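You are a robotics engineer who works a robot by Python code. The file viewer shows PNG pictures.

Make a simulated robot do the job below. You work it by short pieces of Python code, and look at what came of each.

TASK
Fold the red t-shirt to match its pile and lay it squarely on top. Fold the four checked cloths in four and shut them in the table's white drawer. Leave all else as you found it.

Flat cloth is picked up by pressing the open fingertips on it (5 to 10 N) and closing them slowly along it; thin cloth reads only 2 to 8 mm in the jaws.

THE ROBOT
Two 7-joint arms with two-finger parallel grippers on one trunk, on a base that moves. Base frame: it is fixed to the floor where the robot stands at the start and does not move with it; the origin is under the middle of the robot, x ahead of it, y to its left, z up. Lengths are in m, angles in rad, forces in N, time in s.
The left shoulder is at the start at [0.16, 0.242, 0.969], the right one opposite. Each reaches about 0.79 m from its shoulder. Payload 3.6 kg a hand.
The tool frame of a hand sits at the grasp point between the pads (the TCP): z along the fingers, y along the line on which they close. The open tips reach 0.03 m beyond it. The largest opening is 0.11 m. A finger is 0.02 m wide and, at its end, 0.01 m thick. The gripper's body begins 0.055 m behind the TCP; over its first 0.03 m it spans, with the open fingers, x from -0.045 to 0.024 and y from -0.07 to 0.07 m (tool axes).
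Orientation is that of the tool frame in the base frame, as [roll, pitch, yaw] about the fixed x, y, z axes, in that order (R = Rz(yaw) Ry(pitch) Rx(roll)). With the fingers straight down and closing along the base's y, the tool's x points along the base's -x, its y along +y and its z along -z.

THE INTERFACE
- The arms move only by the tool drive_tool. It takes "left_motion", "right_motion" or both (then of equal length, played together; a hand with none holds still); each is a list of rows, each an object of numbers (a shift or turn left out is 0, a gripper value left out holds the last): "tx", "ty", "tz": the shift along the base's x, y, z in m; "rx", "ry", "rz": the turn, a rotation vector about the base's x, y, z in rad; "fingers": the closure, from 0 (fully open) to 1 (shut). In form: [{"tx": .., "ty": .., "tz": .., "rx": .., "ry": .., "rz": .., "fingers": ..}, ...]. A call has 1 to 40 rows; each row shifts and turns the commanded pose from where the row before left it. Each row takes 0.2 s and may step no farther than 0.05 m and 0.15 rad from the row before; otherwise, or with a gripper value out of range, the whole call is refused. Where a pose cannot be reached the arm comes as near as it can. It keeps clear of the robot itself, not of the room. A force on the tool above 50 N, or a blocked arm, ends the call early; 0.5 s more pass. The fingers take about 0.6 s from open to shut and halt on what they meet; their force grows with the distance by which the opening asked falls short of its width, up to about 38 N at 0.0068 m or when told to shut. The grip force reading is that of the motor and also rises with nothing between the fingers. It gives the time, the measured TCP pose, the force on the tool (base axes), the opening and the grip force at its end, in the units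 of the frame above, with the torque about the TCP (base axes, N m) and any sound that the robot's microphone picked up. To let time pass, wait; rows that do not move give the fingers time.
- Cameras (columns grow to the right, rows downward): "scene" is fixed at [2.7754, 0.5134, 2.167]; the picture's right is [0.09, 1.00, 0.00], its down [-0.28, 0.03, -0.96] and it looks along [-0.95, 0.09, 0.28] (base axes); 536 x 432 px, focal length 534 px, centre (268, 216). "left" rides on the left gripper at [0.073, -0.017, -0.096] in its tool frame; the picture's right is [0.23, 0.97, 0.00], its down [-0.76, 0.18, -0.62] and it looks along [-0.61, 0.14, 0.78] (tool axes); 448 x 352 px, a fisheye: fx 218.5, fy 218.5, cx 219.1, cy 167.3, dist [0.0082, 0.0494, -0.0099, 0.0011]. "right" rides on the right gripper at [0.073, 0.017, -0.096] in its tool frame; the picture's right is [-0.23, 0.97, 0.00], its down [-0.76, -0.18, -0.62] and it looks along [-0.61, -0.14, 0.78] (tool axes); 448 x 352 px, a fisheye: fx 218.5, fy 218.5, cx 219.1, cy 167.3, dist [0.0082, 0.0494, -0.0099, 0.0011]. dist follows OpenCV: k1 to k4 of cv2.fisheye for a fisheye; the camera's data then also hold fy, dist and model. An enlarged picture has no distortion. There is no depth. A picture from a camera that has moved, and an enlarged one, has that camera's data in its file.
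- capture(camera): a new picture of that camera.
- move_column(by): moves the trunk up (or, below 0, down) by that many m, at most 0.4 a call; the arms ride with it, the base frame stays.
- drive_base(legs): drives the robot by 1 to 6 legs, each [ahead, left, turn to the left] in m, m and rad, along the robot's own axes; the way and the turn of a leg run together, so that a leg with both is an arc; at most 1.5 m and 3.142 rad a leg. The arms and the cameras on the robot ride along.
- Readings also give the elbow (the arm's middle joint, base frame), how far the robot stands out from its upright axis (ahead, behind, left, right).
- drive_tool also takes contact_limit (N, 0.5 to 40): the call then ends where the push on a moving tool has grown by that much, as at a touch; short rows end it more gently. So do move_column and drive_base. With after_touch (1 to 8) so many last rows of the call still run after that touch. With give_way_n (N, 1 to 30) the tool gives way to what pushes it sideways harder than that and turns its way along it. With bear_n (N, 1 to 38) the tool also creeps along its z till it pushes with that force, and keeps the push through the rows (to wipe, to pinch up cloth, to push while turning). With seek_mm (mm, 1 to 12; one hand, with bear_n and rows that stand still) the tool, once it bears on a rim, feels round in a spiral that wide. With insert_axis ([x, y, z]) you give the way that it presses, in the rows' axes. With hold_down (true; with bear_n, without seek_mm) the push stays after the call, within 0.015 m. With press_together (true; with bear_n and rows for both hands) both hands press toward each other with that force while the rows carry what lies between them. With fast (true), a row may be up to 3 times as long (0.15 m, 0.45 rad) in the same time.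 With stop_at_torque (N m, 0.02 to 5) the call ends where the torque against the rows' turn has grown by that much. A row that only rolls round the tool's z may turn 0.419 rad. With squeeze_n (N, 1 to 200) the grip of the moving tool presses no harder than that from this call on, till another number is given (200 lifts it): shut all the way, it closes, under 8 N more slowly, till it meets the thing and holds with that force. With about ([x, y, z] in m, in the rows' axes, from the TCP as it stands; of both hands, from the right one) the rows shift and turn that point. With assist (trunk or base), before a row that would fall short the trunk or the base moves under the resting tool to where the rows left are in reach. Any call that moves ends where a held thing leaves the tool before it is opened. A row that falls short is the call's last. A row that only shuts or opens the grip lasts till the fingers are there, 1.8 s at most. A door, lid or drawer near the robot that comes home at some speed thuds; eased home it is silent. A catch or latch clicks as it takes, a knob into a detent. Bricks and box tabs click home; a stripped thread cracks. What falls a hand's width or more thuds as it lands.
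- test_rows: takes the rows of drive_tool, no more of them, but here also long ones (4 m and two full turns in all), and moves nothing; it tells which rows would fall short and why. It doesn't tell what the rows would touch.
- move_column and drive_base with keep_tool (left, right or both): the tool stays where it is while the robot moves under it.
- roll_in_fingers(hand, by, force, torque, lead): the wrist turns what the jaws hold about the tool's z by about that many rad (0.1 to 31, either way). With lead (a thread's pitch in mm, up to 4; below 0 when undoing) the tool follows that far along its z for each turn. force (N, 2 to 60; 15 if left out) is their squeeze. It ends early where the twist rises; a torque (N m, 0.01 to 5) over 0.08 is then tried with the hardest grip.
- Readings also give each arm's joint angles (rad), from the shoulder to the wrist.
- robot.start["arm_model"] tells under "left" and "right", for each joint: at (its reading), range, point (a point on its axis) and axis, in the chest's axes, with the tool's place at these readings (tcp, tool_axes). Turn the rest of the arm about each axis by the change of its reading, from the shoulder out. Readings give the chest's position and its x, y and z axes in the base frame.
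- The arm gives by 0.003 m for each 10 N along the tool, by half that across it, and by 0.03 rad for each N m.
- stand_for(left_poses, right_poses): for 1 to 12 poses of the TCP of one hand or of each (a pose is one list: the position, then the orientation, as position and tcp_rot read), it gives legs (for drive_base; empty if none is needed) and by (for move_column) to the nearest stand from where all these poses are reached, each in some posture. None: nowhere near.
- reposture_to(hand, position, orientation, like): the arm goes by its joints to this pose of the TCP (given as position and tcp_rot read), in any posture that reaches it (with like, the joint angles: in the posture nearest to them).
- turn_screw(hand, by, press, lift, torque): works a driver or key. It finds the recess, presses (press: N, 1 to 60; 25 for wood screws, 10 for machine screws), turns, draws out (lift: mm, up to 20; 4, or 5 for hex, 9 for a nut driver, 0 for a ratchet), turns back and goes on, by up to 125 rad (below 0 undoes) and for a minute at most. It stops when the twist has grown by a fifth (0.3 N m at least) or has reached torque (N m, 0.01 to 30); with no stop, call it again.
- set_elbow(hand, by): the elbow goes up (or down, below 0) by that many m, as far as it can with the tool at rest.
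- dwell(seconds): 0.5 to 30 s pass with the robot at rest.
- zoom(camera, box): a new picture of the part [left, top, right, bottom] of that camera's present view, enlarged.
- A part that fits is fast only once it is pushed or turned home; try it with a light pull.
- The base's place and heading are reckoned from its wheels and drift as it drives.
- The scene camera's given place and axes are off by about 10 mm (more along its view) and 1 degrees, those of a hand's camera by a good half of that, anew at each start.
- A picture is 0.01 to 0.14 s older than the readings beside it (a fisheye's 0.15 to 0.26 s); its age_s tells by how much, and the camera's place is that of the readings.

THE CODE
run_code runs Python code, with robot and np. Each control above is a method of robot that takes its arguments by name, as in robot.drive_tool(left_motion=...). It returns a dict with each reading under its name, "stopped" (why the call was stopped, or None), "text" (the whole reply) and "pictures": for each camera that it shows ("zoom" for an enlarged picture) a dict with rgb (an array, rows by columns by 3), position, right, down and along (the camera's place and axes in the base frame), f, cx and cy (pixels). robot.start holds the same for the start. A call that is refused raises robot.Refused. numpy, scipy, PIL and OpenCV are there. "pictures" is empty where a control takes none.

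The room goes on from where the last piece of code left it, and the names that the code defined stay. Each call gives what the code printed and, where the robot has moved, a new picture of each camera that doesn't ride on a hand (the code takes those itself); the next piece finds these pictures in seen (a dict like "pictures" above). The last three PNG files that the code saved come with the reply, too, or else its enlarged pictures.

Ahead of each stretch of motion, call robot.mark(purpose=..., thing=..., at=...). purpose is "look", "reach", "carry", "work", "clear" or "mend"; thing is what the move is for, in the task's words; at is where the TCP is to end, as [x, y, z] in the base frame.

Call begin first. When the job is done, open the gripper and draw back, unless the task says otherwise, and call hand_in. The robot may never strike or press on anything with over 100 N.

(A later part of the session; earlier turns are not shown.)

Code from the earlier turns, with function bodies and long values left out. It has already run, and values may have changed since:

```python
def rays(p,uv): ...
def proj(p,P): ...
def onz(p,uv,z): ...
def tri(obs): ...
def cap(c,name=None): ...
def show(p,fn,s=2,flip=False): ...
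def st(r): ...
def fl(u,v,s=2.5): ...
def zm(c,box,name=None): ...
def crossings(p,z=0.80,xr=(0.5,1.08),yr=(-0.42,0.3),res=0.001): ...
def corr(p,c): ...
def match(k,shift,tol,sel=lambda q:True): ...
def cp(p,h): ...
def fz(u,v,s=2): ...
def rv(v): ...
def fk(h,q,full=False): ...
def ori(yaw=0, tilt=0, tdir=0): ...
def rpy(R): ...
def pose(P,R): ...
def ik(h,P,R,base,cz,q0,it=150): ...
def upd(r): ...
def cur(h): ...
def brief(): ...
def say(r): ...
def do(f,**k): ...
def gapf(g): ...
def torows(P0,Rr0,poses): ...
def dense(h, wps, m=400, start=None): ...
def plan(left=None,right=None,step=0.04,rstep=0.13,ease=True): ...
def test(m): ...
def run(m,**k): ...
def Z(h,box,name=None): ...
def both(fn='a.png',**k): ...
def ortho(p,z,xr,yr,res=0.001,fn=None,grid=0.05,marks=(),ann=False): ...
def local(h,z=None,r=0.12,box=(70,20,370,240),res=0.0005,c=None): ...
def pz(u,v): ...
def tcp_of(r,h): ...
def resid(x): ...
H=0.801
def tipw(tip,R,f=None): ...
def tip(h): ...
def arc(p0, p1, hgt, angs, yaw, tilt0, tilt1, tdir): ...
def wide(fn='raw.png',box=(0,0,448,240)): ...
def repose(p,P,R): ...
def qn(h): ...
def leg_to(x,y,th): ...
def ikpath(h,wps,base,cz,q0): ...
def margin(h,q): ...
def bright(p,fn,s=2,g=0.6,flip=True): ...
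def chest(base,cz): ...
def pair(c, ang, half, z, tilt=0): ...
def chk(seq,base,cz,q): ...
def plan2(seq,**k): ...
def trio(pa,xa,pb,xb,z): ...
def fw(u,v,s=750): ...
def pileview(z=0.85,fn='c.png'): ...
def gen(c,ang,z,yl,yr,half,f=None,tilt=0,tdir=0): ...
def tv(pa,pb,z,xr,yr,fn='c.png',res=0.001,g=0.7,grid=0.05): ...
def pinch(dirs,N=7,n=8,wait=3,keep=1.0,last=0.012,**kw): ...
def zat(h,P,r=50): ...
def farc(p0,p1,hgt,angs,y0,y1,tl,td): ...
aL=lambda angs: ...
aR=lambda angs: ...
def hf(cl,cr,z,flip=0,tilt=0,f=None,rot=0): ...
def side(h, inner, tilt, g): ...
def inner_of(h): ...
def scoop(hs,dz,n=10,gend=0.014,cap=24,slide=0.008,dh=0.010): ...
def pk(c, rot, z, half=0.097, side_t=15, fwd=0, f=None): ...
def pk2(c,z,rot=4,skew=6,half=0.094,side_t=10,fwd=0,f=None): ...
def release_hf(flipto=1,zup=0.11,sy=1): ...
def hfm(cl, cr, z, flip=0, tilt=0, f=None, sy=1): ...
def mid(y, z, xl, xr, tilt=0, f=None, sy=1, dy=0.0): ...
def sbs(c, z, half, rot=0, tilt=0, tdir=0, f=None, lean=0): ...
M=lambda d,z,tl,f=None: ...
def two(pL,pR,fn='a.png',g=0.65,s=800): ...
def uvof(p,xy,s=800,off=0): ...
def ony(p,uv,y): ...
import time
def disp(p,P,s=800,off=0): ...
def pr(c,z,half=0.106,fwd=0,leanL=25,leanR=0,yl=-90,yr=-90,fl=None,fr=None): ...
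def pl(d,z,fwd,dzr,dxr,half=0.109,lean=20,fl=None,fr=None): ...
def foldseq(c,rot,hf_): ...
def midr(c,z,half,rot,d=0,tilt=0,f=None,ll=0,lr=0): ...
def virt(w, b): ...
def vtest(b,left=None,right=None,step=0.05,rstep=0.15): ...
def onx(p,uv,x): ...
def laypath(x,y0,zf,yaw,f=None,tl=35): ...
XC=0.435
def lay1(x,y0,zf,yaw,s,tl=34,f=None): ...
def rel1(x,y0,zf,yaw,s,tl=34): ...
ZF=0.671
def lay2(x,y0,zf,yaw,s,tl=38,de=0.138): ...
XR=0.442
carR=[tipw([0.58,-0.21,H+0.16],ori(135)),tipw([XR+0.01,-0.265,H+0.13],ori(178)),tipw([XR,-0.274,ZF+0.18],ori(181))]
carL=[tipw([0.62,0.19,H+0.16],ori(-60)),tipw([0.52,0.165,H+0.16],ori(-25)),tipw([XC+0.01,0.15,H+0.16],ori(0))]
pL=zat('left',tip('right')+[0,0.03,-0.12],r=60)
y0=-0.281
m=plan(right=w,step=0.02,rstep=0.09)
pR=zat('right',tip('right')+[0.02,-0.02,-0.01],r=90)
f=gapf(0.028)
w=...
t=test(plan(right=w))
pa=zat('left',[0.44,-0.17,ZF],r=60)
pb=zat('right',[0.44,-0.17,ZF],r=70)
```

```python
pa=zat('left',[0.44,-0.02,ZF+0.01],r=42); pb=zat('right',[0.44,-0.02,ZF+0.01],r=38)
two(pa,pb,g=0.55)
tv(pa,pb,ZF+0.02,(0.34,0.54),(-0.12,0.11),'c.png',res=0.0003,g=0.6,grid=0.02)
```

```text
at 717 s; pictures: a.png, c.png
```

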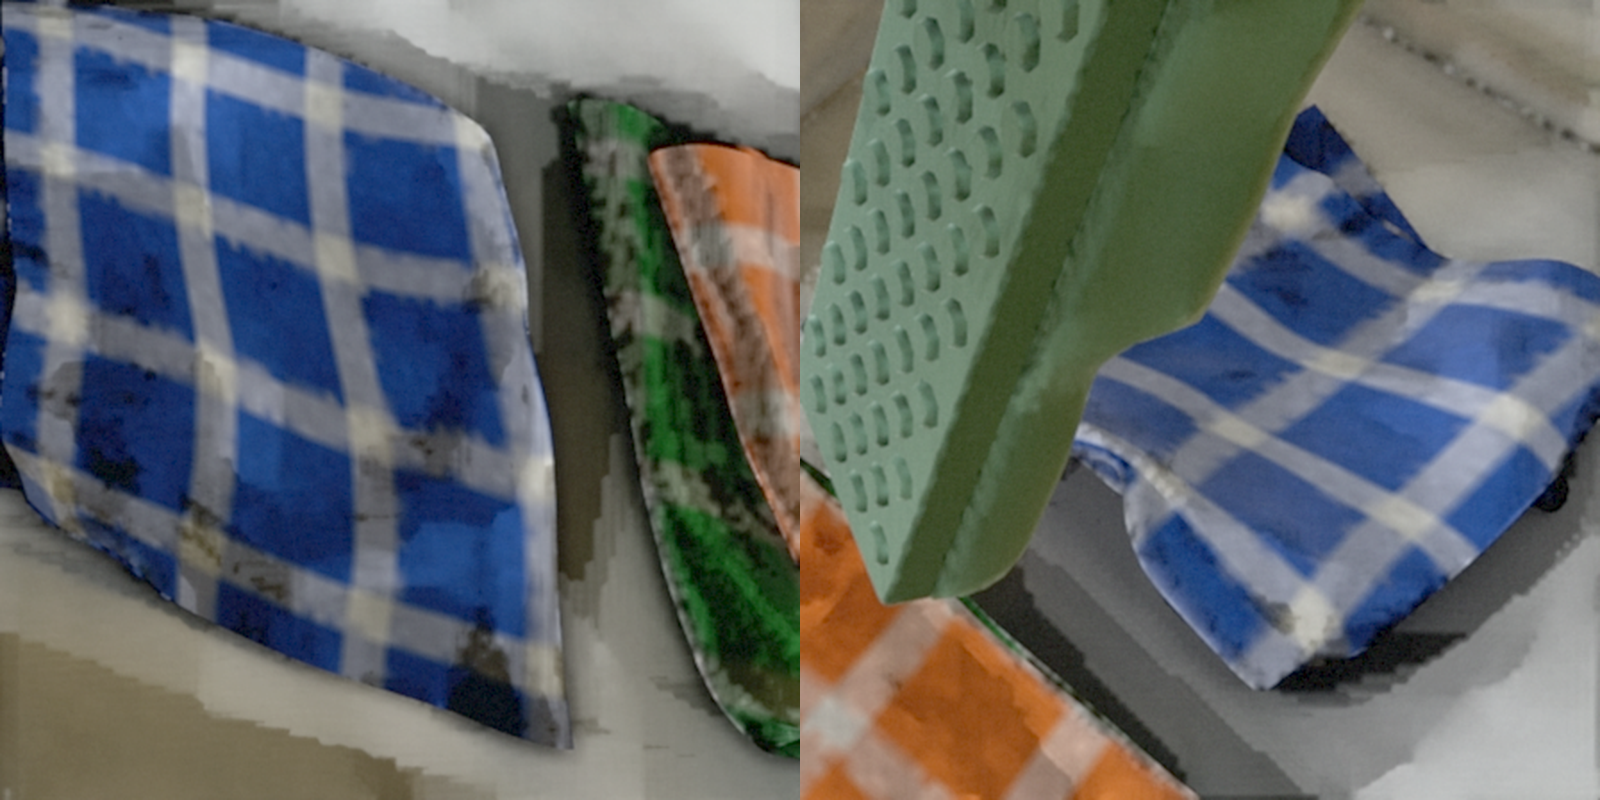

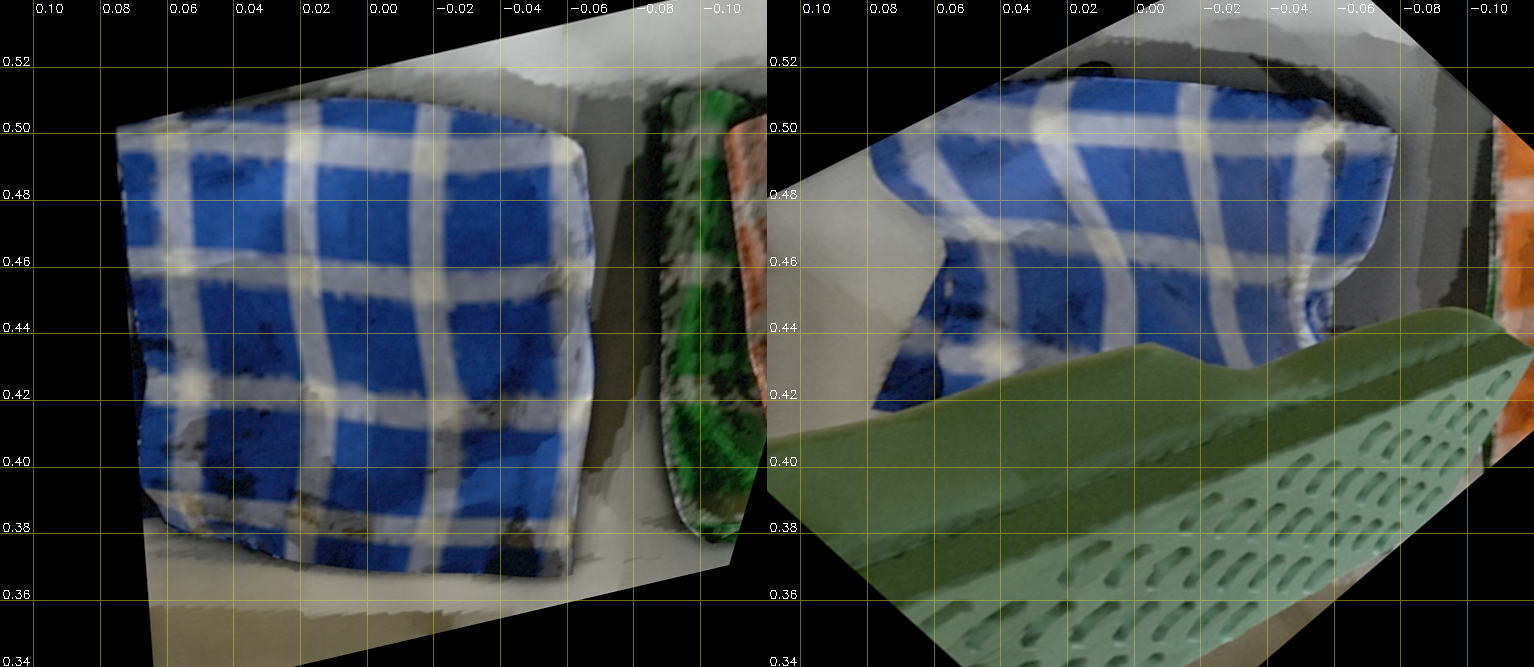

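```python
XB=0.438; f=gapf(0.046)
def axp(c,back,tl=38): return [c[0],c[1]-back*np.sin(np.radians(tl)),c[2]+back*np.cos(np.radians(tl))]
cS=[XB,-0.040,0.696]
for ya,yb,ym in((181,361,271),(1,181,91)):
    pre=[tipw([0.45,-0.17,0.85],ori((150+ya)/2 if ya>90 else 75,20,90),f),tipw(axp(cS,0.05),ori(ya,38,90),f)]
    w=pre+[tipw(cS,ori(ya,38,90),f),tipw([XB,-0.0,ZF+0.08],ori(ya,20,90)),tipw([XB,0.04,ZF+0.18],ori(ya,3,90)),tipw([XB,0.03,ZF+0.24],ori((ya+ym)/2)),tipw([XB,0.03,ZF+0.26],ori(ym)),tipw([XB,0.05,ZF+0.24],ori((yb+ym)/2)),tipw([XB,0.085,ZF+0.17],ori(yb))]+lay2(XB,0.088,ZF,yb,-1)
    m=plan(right=w,left=[tipw([0.47,0.33,H+0.17],ori(0))]*len(w),step=0.1,rstep=0.3); test(m)
```

```text
21 rows: every row is in reach
26 rows: right hand would fall short: row 9, 10, 11, 12, 13, 14, 15, 16 (row 9: joint 5, 7 at its end (1 is at the shoulder); short by 0.014 m and 0.14 rad; another posture of the arm reaches the last pose; with assist the robot looks for a place from which the rows are in reach)
at 717 s; pictures: scene
```

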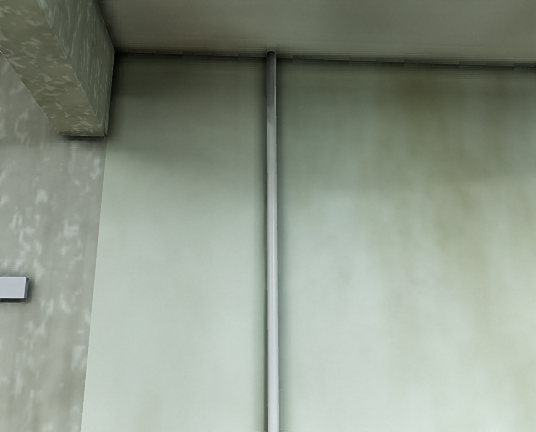

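```python
robot.mark(purpose='mend',thing='blue checked cloth, lay it again squarely',at=[XB,-0.058,0.72])
m=plan(right=[tipw([0.45,-0.17,0.86],ori(168,20,90),f),tipw(axp(cS,0.045),ori(181,38,90),f)],left=[tipw([0.45,0.22,H+0.16],ori(0)),tipw([0.46,0.31,H+0.16],ori(0))],step=0.03); t=test(m)
if 'every row' in t['text']: run(m); brief()
time.sleep(0.7)
pR=zat('right',[XB,-0.05,0.705],r=75); bright(pR,'a.png',s=2,g=0.5)
pL=zat('left',[XB,-0.05,0.70],r=45); bright(pL,'b.png',s=1.8,g=0.55)
print(disp(pR,[[XB,-0.06,0.695],[XB,-0.04,0.69],[XB,-0.07,0.673]],s=896).round(0))
```

```text
11 rows: every row is in reach
left joints allow a turn about the tool's z of: [5.061, -1.571] | right joints allow a turn about the tool's z of: [2.793, -5.236]
left [0.4598 0.31   0.9909] z [ 0.  0. -1.] yaw 0.2 F [0.4, -0.3, -0.2] gap 0.0029 grip 38.2 q [ 2.37  1.24 -1.73  2.17  2.66 -2.18  1.69] el [0.27 0.52 1.12]
right [ 0.4381 -0.0862  0.7553] z [ 0.    0.61 -0.79] yaw -179.0 F [-0.2, -1.0, -0.2] gap 0.0475 grip 0.1 q [ 1.14  0.89 -1.36  2.24 -2.23  1.08  0.95] el [ 0.34 -0.48  0.92]
t 719.8 base [0.0428, -0.0152, 0.02] chest [0.1439, -0.0129, 1.0665] stopped None
[[352. 420.]
 [435. 446.]
 [217. 478.]]
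at 721 s; pictures: scene, a.png, b.png
```

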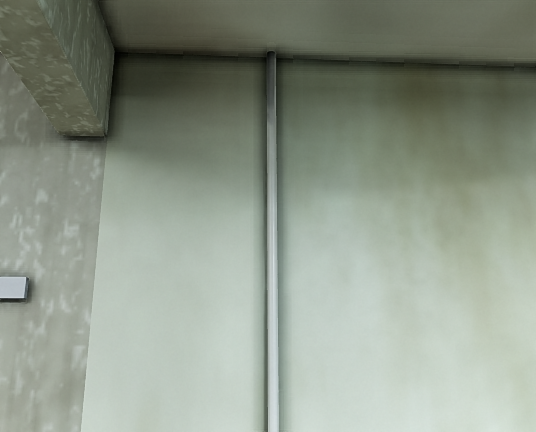

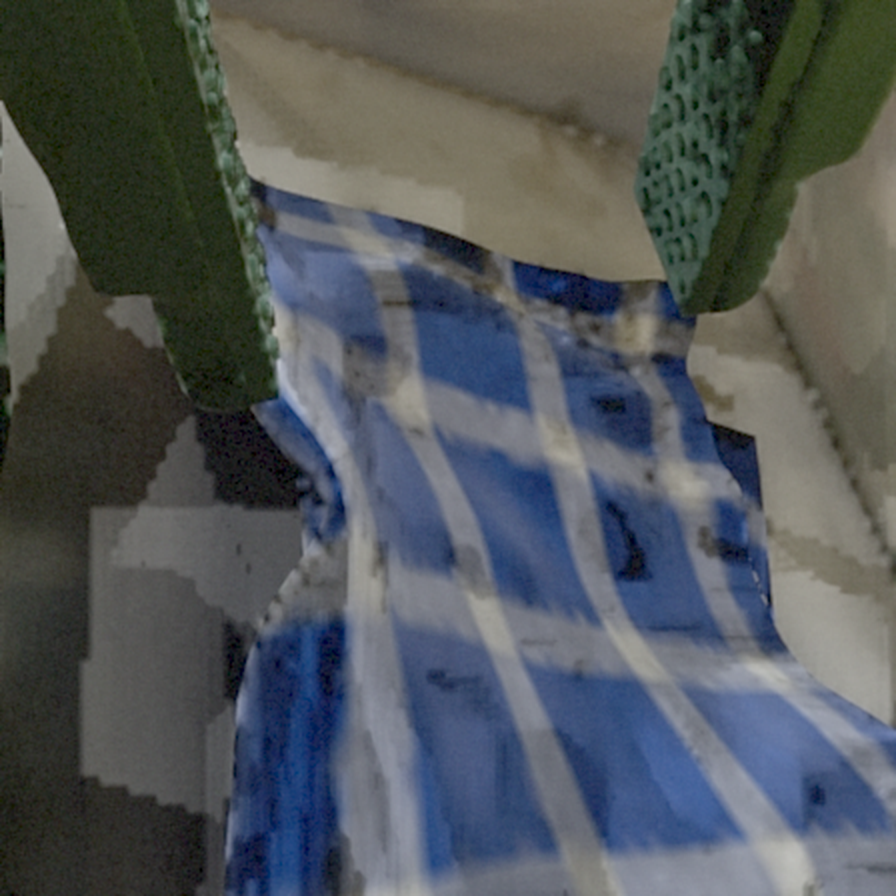

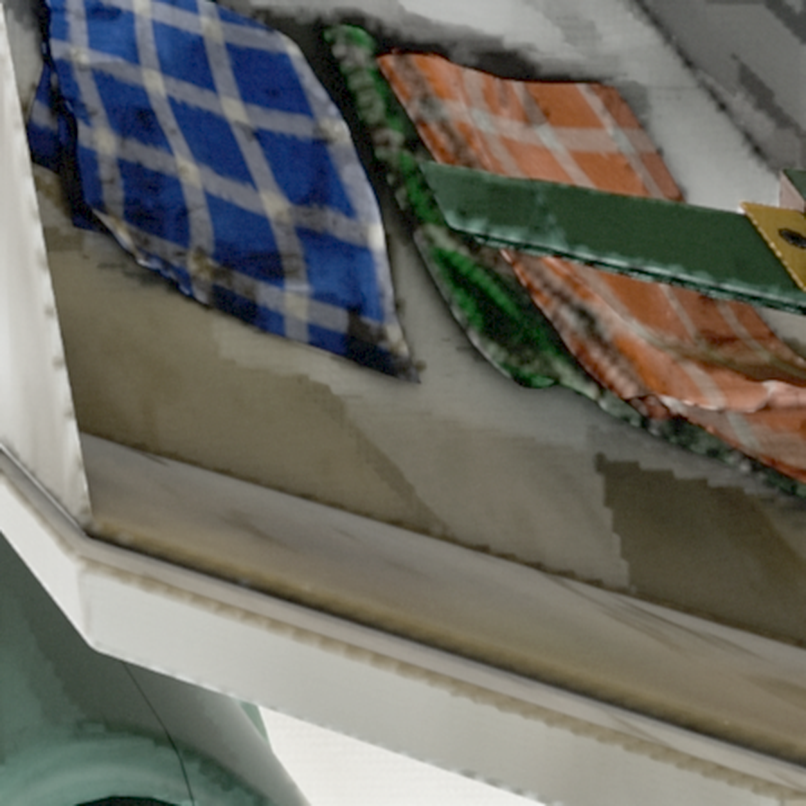

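```python
for nm,a,b in [('cross',(368,562),(1165,490)),('dimple',(312,490),(1112,467)),('c2',(485,615),(1230,428)),('c3',(640,665),(1335,365))]:
    print(nm,tri([(pR,uvof(pR,a,s=896)),(pb,uvof(pb,b,off=800))]))
for xy in[(255,405),(300,480),(303,555),(240,670)]:
    print(xy,[onz(pR,uvof(pR,xy,s=896),z)[0].round(3) for z in(0.68,0.69,0.70)])
```

```text
cross (array([ 0.4607, -0.0619,  0.7001]), [0.0029, 0.0029])
dimple (array([ 0.45  , -0.0668,  0.6993]), [0.0044, 0.0044])
c2 (array([0.4522, 0.003 , 0.6517]), [0.0031, 0.0031])
c3 (array([0.459 , 0.0528, 0.6413]), [0.0006, 0.0006])
(255, 405) [array([ 0.429, -0.066,  0.68 ]), array([ 0.435, -0.073,  0.69 ]), array([ 0.44, -0.08,  0.7 ])]
(300, 480) [array([ 0.441, -0.06 ,  0.68 ]), array([ 0.446, -0.067,  0.69 ]), array([ 0.451, -0.074,  0.7  ])]
(303, 555) [array([ 0.452, -0.061,  0.68 ]), array([ 0.456, -0.068,  0.69 ]), array([ 0.46 , -0.075,  0.7  ])]
(240, 670) [array([ 0.468, -0.073,  0.68 ]), array([ 0.471, -0.08 ,  0.69 ]), array([ 0.474, -0.086,  0.7  ])]
at 721 s; pictures: none, as the robot has not moved
```

```python
Rs=ori(181,38,90); cS=[0.437,-0.048,0.696]
m=plan(right=[tipw(axp(cS,0.025),Rs),tipw(cS,Rs)],step=0.012)
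r=run(m); brief()
time.sleep(0.5)
pR=zat('right',[XB,-0.055,0.695],r=75); bright(pR,'a.png',s=2,g=0.5)
```

```text
right joints allow a turn about the tool's z of: [2.793, -5.411]
left [0.4598 0.3099 0.9909] z [ 0.  0. -1.] yaw 0.2 F [0.3, -0.4, -0.1] gap 0.0029 grip 38.0 q [ 2.37  1.24 -1.73  2.17  2.66 -2.18  1.69] el [0.27 0.52 1.12]
right [ 0.4368 -0.0659  0.719 ] z [-0.    0.62 -0.78] yaw -179.2 F [0.0, -1.3, 0.3] gap 0.0475 grip 0.1 q [ 1.07  0.81 -1.39  2.15 -2.3   1.03  0.96] el [ 0.34 -0.46  0.9 ]
t 721.8 base [0.0428, -0.0152, 0.02] chest [0.144, -0.0128, 1.0664] stopped None
at 722 s; pictures: scene, a.png
```

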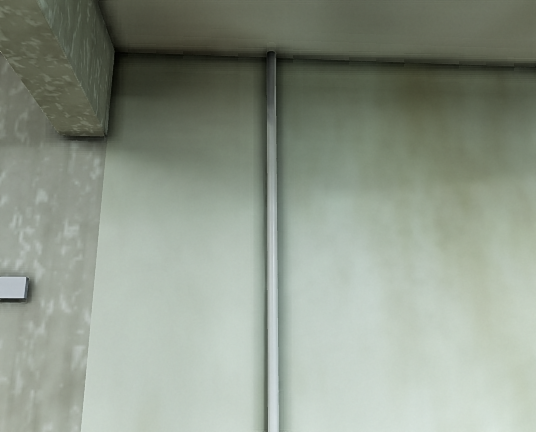

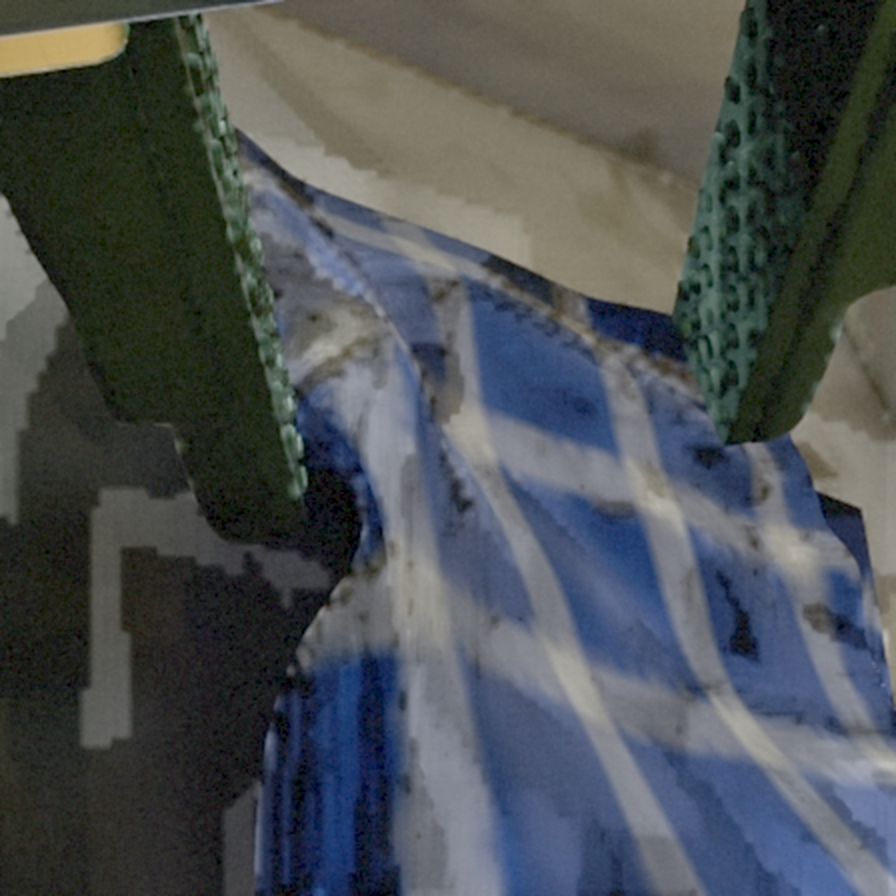

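```python
T0=tip('right'); Te=np.array([0.437,-0.039,0.683]); n=6; d=(Te-T0)/n
rows=[dict(tx=float(d[0]),ty=float(d[1]),tz=float(d[2]),fingers=gapf(g)) for g in(0.039,0.031,0.023,0.015,0.0,0.0)]+[dict(fingers=1.0)]
do('drive_tool',right_motion=rows); brief()
time.sleep(0.5)
pR=zat('right',[XB,-0.04,0.69],r=75); bright(pR,'a.png',s=2,g=0.5)
pL=zat('left',[XB,-0.01,0.69],r=45); bright(pL,'b.png',s=1.8,g=0.55)
```

```text
right joints allow a turn about the tool's z of: [2.793, -5.411]
left [0.4597 0.3098 0.9909] z [ 0.  0. -1.] yaw 0.2 F [0.5, -0.4, -0.2] gap 0.0029 grip 38.4 q [ 2.37  1.24 -1.73  2.17  2.66 -2.18  1.69] el [0.27 0.52 1.12]
right [ 0.4367 -0.0576  0.7071] z [ 0.    0.62 -0.79] yaw -178.9 F [-0.2, -1.3, 0.9] gap 0.0021 grip 38.2 q [ 1.05  0.77 -1.4   2.12 -2.34  1.02  0.97] el [ 0.34 -0.45  0.89]
t 723.3 base [0.0428, -0.0152, 0.02] chest [0.1439, -0.0128, 1.0664] stopped None
at 723 s; pictures: scene, a.png, b.png
```

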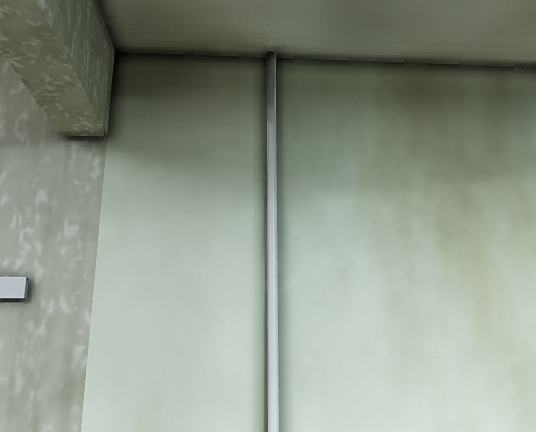

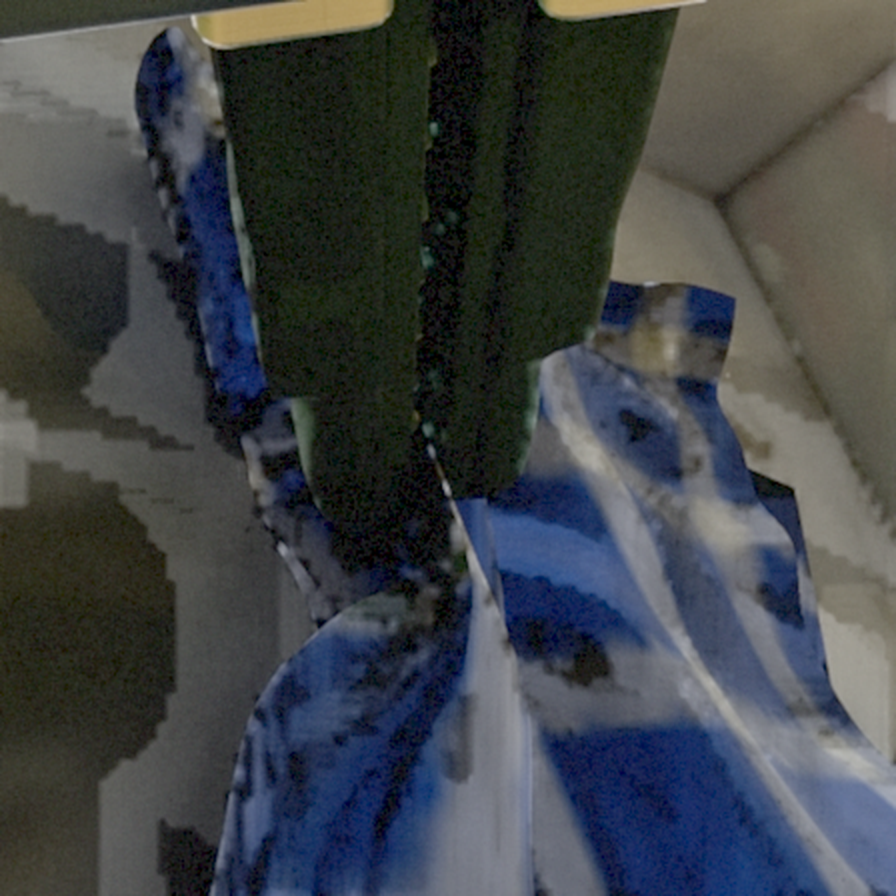

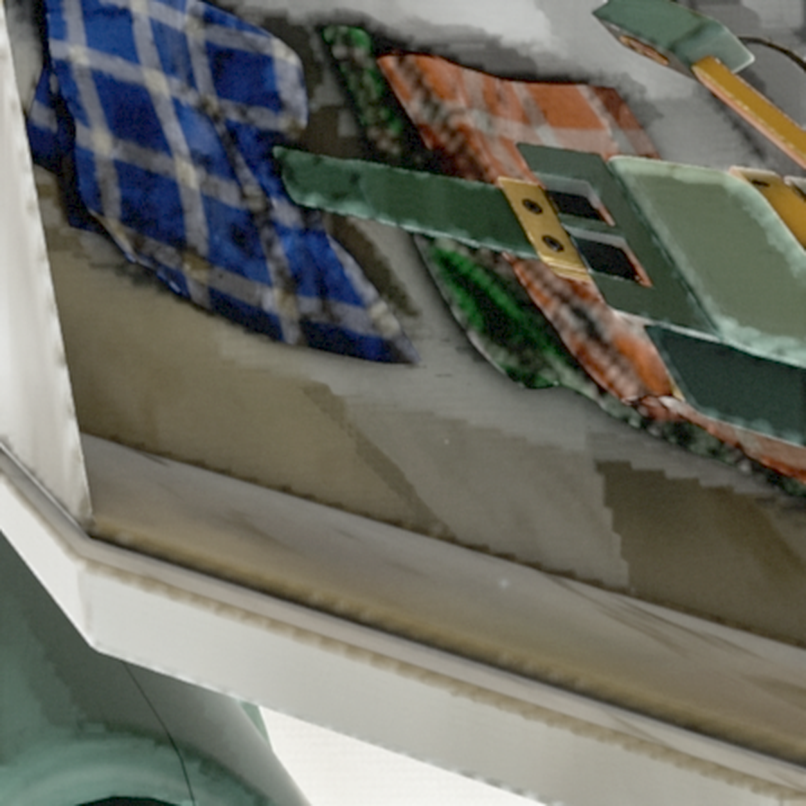

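```python
# floor height from the wall/floor line in this close view
for xy in[(722,200),(790,330),(880,490),(650,170)]:
    print(xy,[onz(pR,uvof(pR,xy,s=896),z)[0].round(3) for z in(0.66,0.667,0.675)])
print(pR['position'])
```

```text
(722, 200) [array([0.303, 0.149, 0.66 ]), array([0.316, 0.13 , 0.667]), array([0.331, 0.11 , 0.675])]
(790, 330) [array([0.351, 0.148, 0.66 ]), array([0.361, 0.13 , 0.667]), array([0.373, 0.11 , 0.675])]
(880, 490) [array([0.4  , 0.152, 0.66 ]), array([0.407, 0.134, 0.667]), array([0.415, 0.113, 0.675])]
(650, 170) [array([0.307, 0.112, 0.66 ]), array([0.319, 0.096, 0.667]), array([0.334, 0.078, 0.675])]
[ 0.50558888 -0.13083995  0.76834672]
at 723 s; pictures: none, as the robot has not moved
```

```python
w=[tipw([0.437,-0.042,0.699],ori(181,35,90),gapf(0.028)),tipw([0.437,-0.055,0.699],ori(181,28,90),gapf(0.04)),tipw([0.437,-0.055,0.688],ori(181,25,90),gapf(0.04))]
do('drive_tool',right_motion=[dict(fingers=gapf(0.012),tz=0.004)])
run(plan(right=w,step=0.008,rstep=0.06))
r=do('drive_tool',right_motion=[dict(tz=-0.003)]*5,contact_limit=2.5); brief(); print(tip('right'))
time.sleep(0.5)
pR=zat('right',[XB,-0.05,0.68],r=75); bright(pR,'a.png',s=2,g=0.5)
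pL=zat('left',[XB,-0.01,0.69],r=45); bright(pL,'b.png',s=1.8,g=0.55)
```

```text
right joints allow a turn about the tool's z of: [2.793, -5.411]
right joints allow a turn about the tool's z of: [2.443, -5.236]
right joints allow a turn about the tool's z of: [2.443, -5.236] | stopped in row 5 (right hand): the force on the tool changed by as much as was asked; the commanded pose now lies on the row's line, as far along as the tool got
left [0.4596 0.3098 0.9909] z [ 0.  0. -1.] yaw 0.2 F [0.4, -0.2, -0.3] gap 0.0029 grip 38.3 q [ 2.37  1.24 -1.73  2.17  2.66 -2.18  1.69] el [0.27 0.52 1.12]
right [ 0.437  -0.068   0.7051] z [-0.    0.43 -0.9 ] yaw -178.7 F [-0.9, -1.4, 1.7] gap 0.0402 grip 0.1 q [ 1.18  0.7  -1.48  2.13 -2.48  1.3   1.03] el [ 0.37 -0.43  0.9 ]
t 727.5 base [0.0428, -0.0152, 0.02] chest [0.1437, -0.0128, 1.0664] stopped stopped in row 5 (right hand): the force on the tool changed by as much as was asked; the commanded pose now lies on the row's line, as far along as the tool got
[ 0.43694744 -0.05523157  0.67795291]
at 727 s; pictures: scene, a.png, b.png
```

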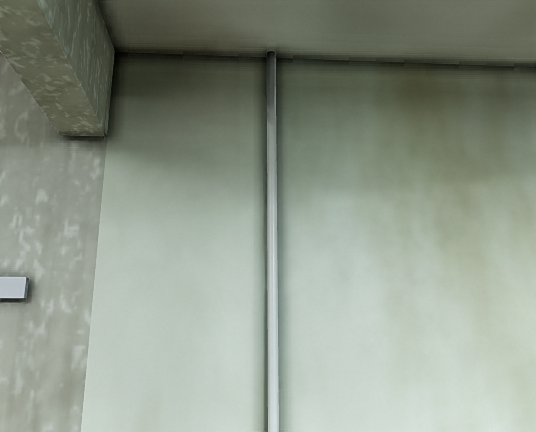

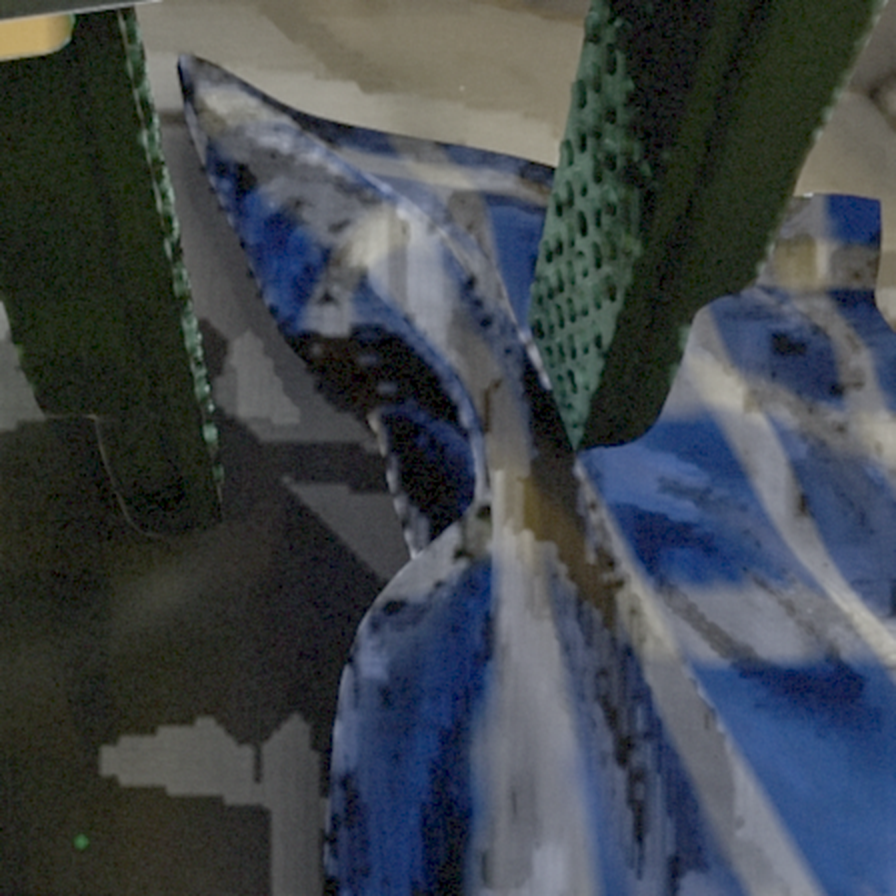

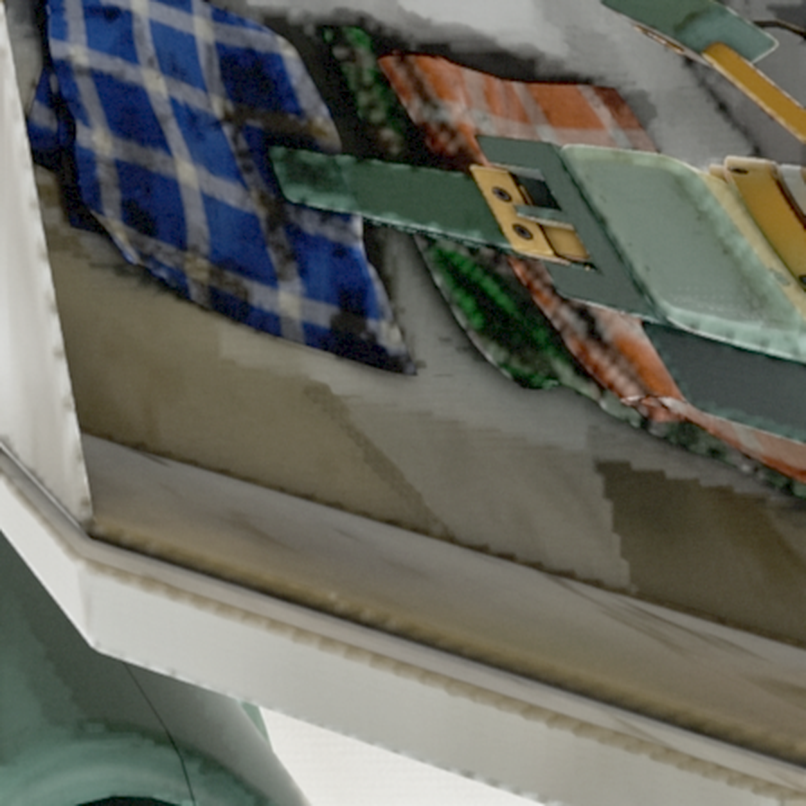

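```python
def lowp(Ly,Lz,g,tl):
    a=np.radians(tl); c=[0.437,Ly+g/2*np.cos(a),Lz+g/2*np.sin(a)]
    return tipw(c,ori(181,tl,90),gapf(g))
key=np.array([(-0.0735,0.6695,0.04,25),(-0.068,0.670,0.053,29),(-0.064,0.6685,0.048,20),(-0.060,0.667,0.043,12),(-0.052,0.667,0.034,13),(-0.045,0.6675,0.026,16),(-0.034,0.6685,0.013,22),(-0.029,0.669,0.004,24)])
u=np.linspace(0,len(key)-1,13)[1:]
K=np.array([np.interp(u,np.arange(len(key)),key[:,i]) for i in range(4)]).T
poses=[lowp(*k) for k in K]
poses[-1]=(poses[-1][0],poses[-1][1],1.0); poses[-2]=(poses[-2][0],poses[-2][1],gapf(0.013))
rows=torows(*cur('right'),poses)+[dict(fingers=1.0),{}]
t=test({'right_motion':rows})
if 'every row' in t['text']: do('drive_tool',right_motion=rows); brief()
time.sleep(0.5)
pR=zat('right',[XB,-0.03,0.68],r=75); bright(pR,'a.png',s=2,g=0.5)
pL=zat('left',[XB,0.0,0.69],r=45); bright(pL,'b.png',s=1.8,g=0.55)
```

```text
14 rows: every row is in reach
right joints allow a turn about the tool's z of: [2.269, -5.411]
left [0.4597 0.3099 0.9909] z [ 0.  0. -1.] yaw 0.2 F [0.3, -0.2, -0.2] gap 0.0029 grip 37.4 q [ 2.37  1.24 -1.73  2.17  2.66 -2.18  1.69] el [0.27 0.52 1.12]
right [ 0.4371 -0.0392  0.6979] z [-0.    0.4  -0.91] yaw -178.7 F [-0.2, -1.7, 1.9] gap 0.0066 grip 13.1 q [ 1.18  0.6  -1.5   2.07 -2.54  1.35  1.07] el [ 0.39 -0.4   0.89]
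t 730.3 base [0.0428, -0.0152, 0.02] chest [0.1438, -0.0128, 1.0665] stopped None
at 730 s; pictures: scene, a.png, b.png
```

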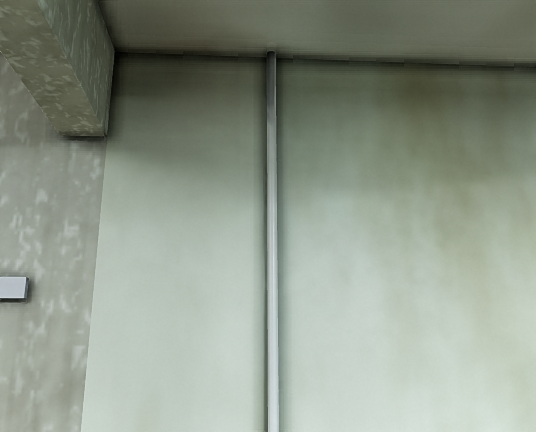

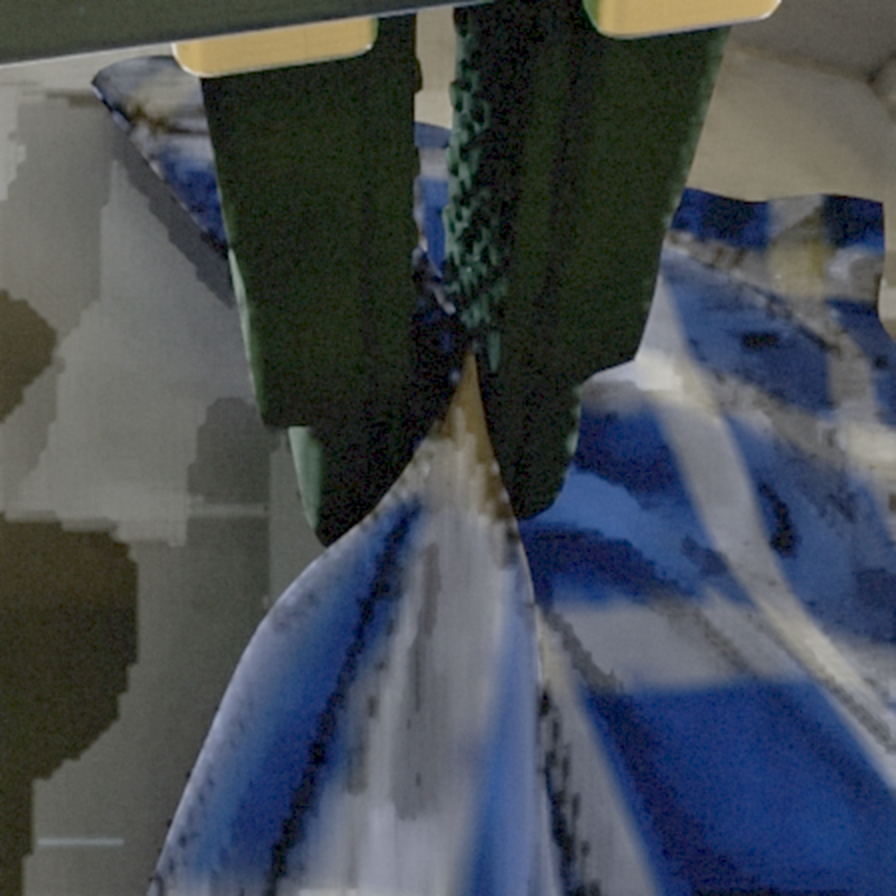

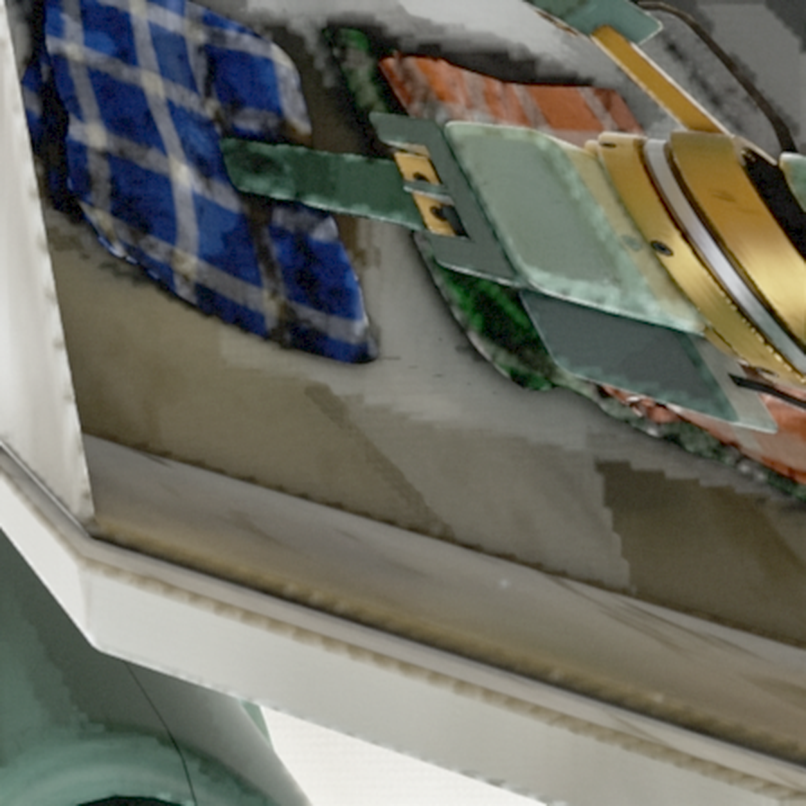

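```python
ZF=0.667
m=plan(right=[tipw([0.437,-0.018,ZF+0.06],ori(181,16,90)),tipw([0.437,0.015,ZF+0.125],ori(181,5,90)),tipw([0.437,0.025,ZF+0.175],ori(181,0,90))],step=0.022); t=test(m)
if 'every row' in t['text']: run(m); brief()
time.sleep(1.5)
pR=zat('right',tip('right')+[0,0,-0.05],r=90); pL=zat('left',tip('right')+[0,0,-0.06],r=50); two(pL,pR,g=0.5)
```

```text
10 rows: every row is in reach
right joints allow a turn about the tool's z of: [2.269, -4.363]
left [0.4598 0.3099 0.9908] z [ 0.  0. -1.] yaw 0.2 F [0.3, -0.2, -0.1] gap 0.0029 grip 38.0 q [ 2.37  1.24 -1.73  2.17  2.66 -2.18  1.69] el [0.27 0.52 1.12]
right [0.4374 0.0249 0.8716] z [-0.  0. -1.] yaw -179.3 F [0.3, -0.8, -0.8] gap 0.0066 grip 12.4 q [ 1.76  0.13 -1.48  1.94 -2.32  2.06  1.11] el [ 0.48 -0.26  1.03]
t 732.7 base [0.0428, -0.0152, 0.02] chest [0.144, -0.0127, 1.0664] stopped None
at 734 s; pictures: scene, a.png
```

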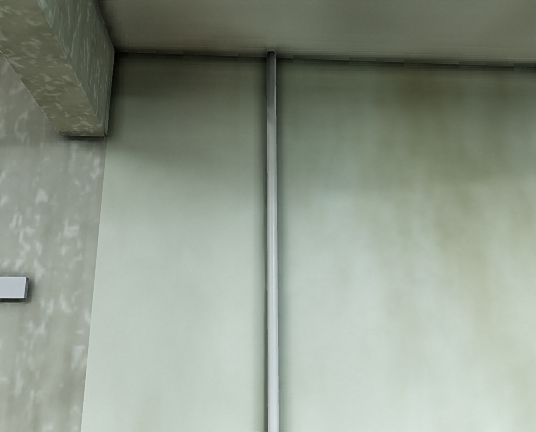

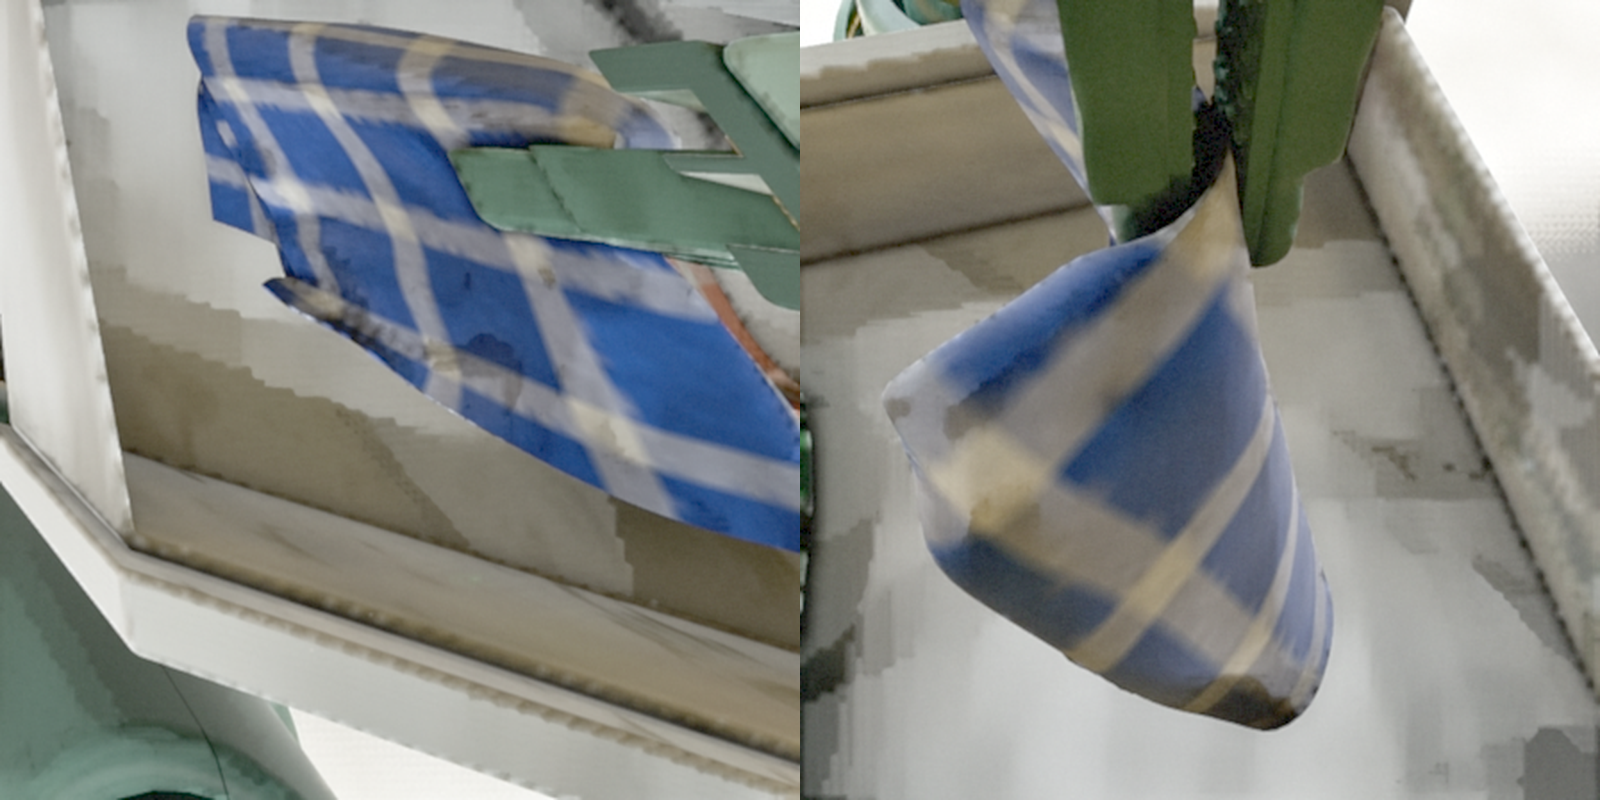

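```python
w=[tipw([0.437,0.025,ZF+0.19],ori(241)),tipw([0.437,0.035,ZF+0.19],ori(301)),tipw([0.437,0.06,ZF+0.175],ori(361))]
m=plan(right=w,step=0.022,rstep=0.145); t=test(m)
if 'every row' in t['text']: run(m); brief()
time.sleep(2)
pR=zat('right',tip('right')+[0,0,-0.05],r=100); pL=zat('left',tip('right')+[0,0,-0.06],r=62); two(pL,pR,g=0.5)
pa,pb=wide()
```

```text
23 rows: every row is in reach
right joints allow a turn about the tool's z of: [5.411, -1.047]
left [0.4597 0.3099 0.9909] z [ 0.  0. -1.] yaw 0.2 F [0.3, -0.2, -0.1] gap 0.0029 grip 37.6 q [ 2.37  1.24 -1.73  2.17  2.66 -2.18  1.69] el [0.27 0.52 1.12]
right [0.4361 0.0597 0.8718] z [-0. -0. -1.] yaw 1.3 F [0.3, -0.9, -0.7] gap 0.0045 grip 3.7 q [ 2.06  0.   -1.75  1.83 -1.89  1.61 -1.84] el [ 0.47 -0.22  1.12]
t 739.5 base [0.0428, -0.0152, 0.02] chest [0.1441, -0.0127, 1.066] stopped None
at 740 s; pictures: scene, a.png, raw.png
```

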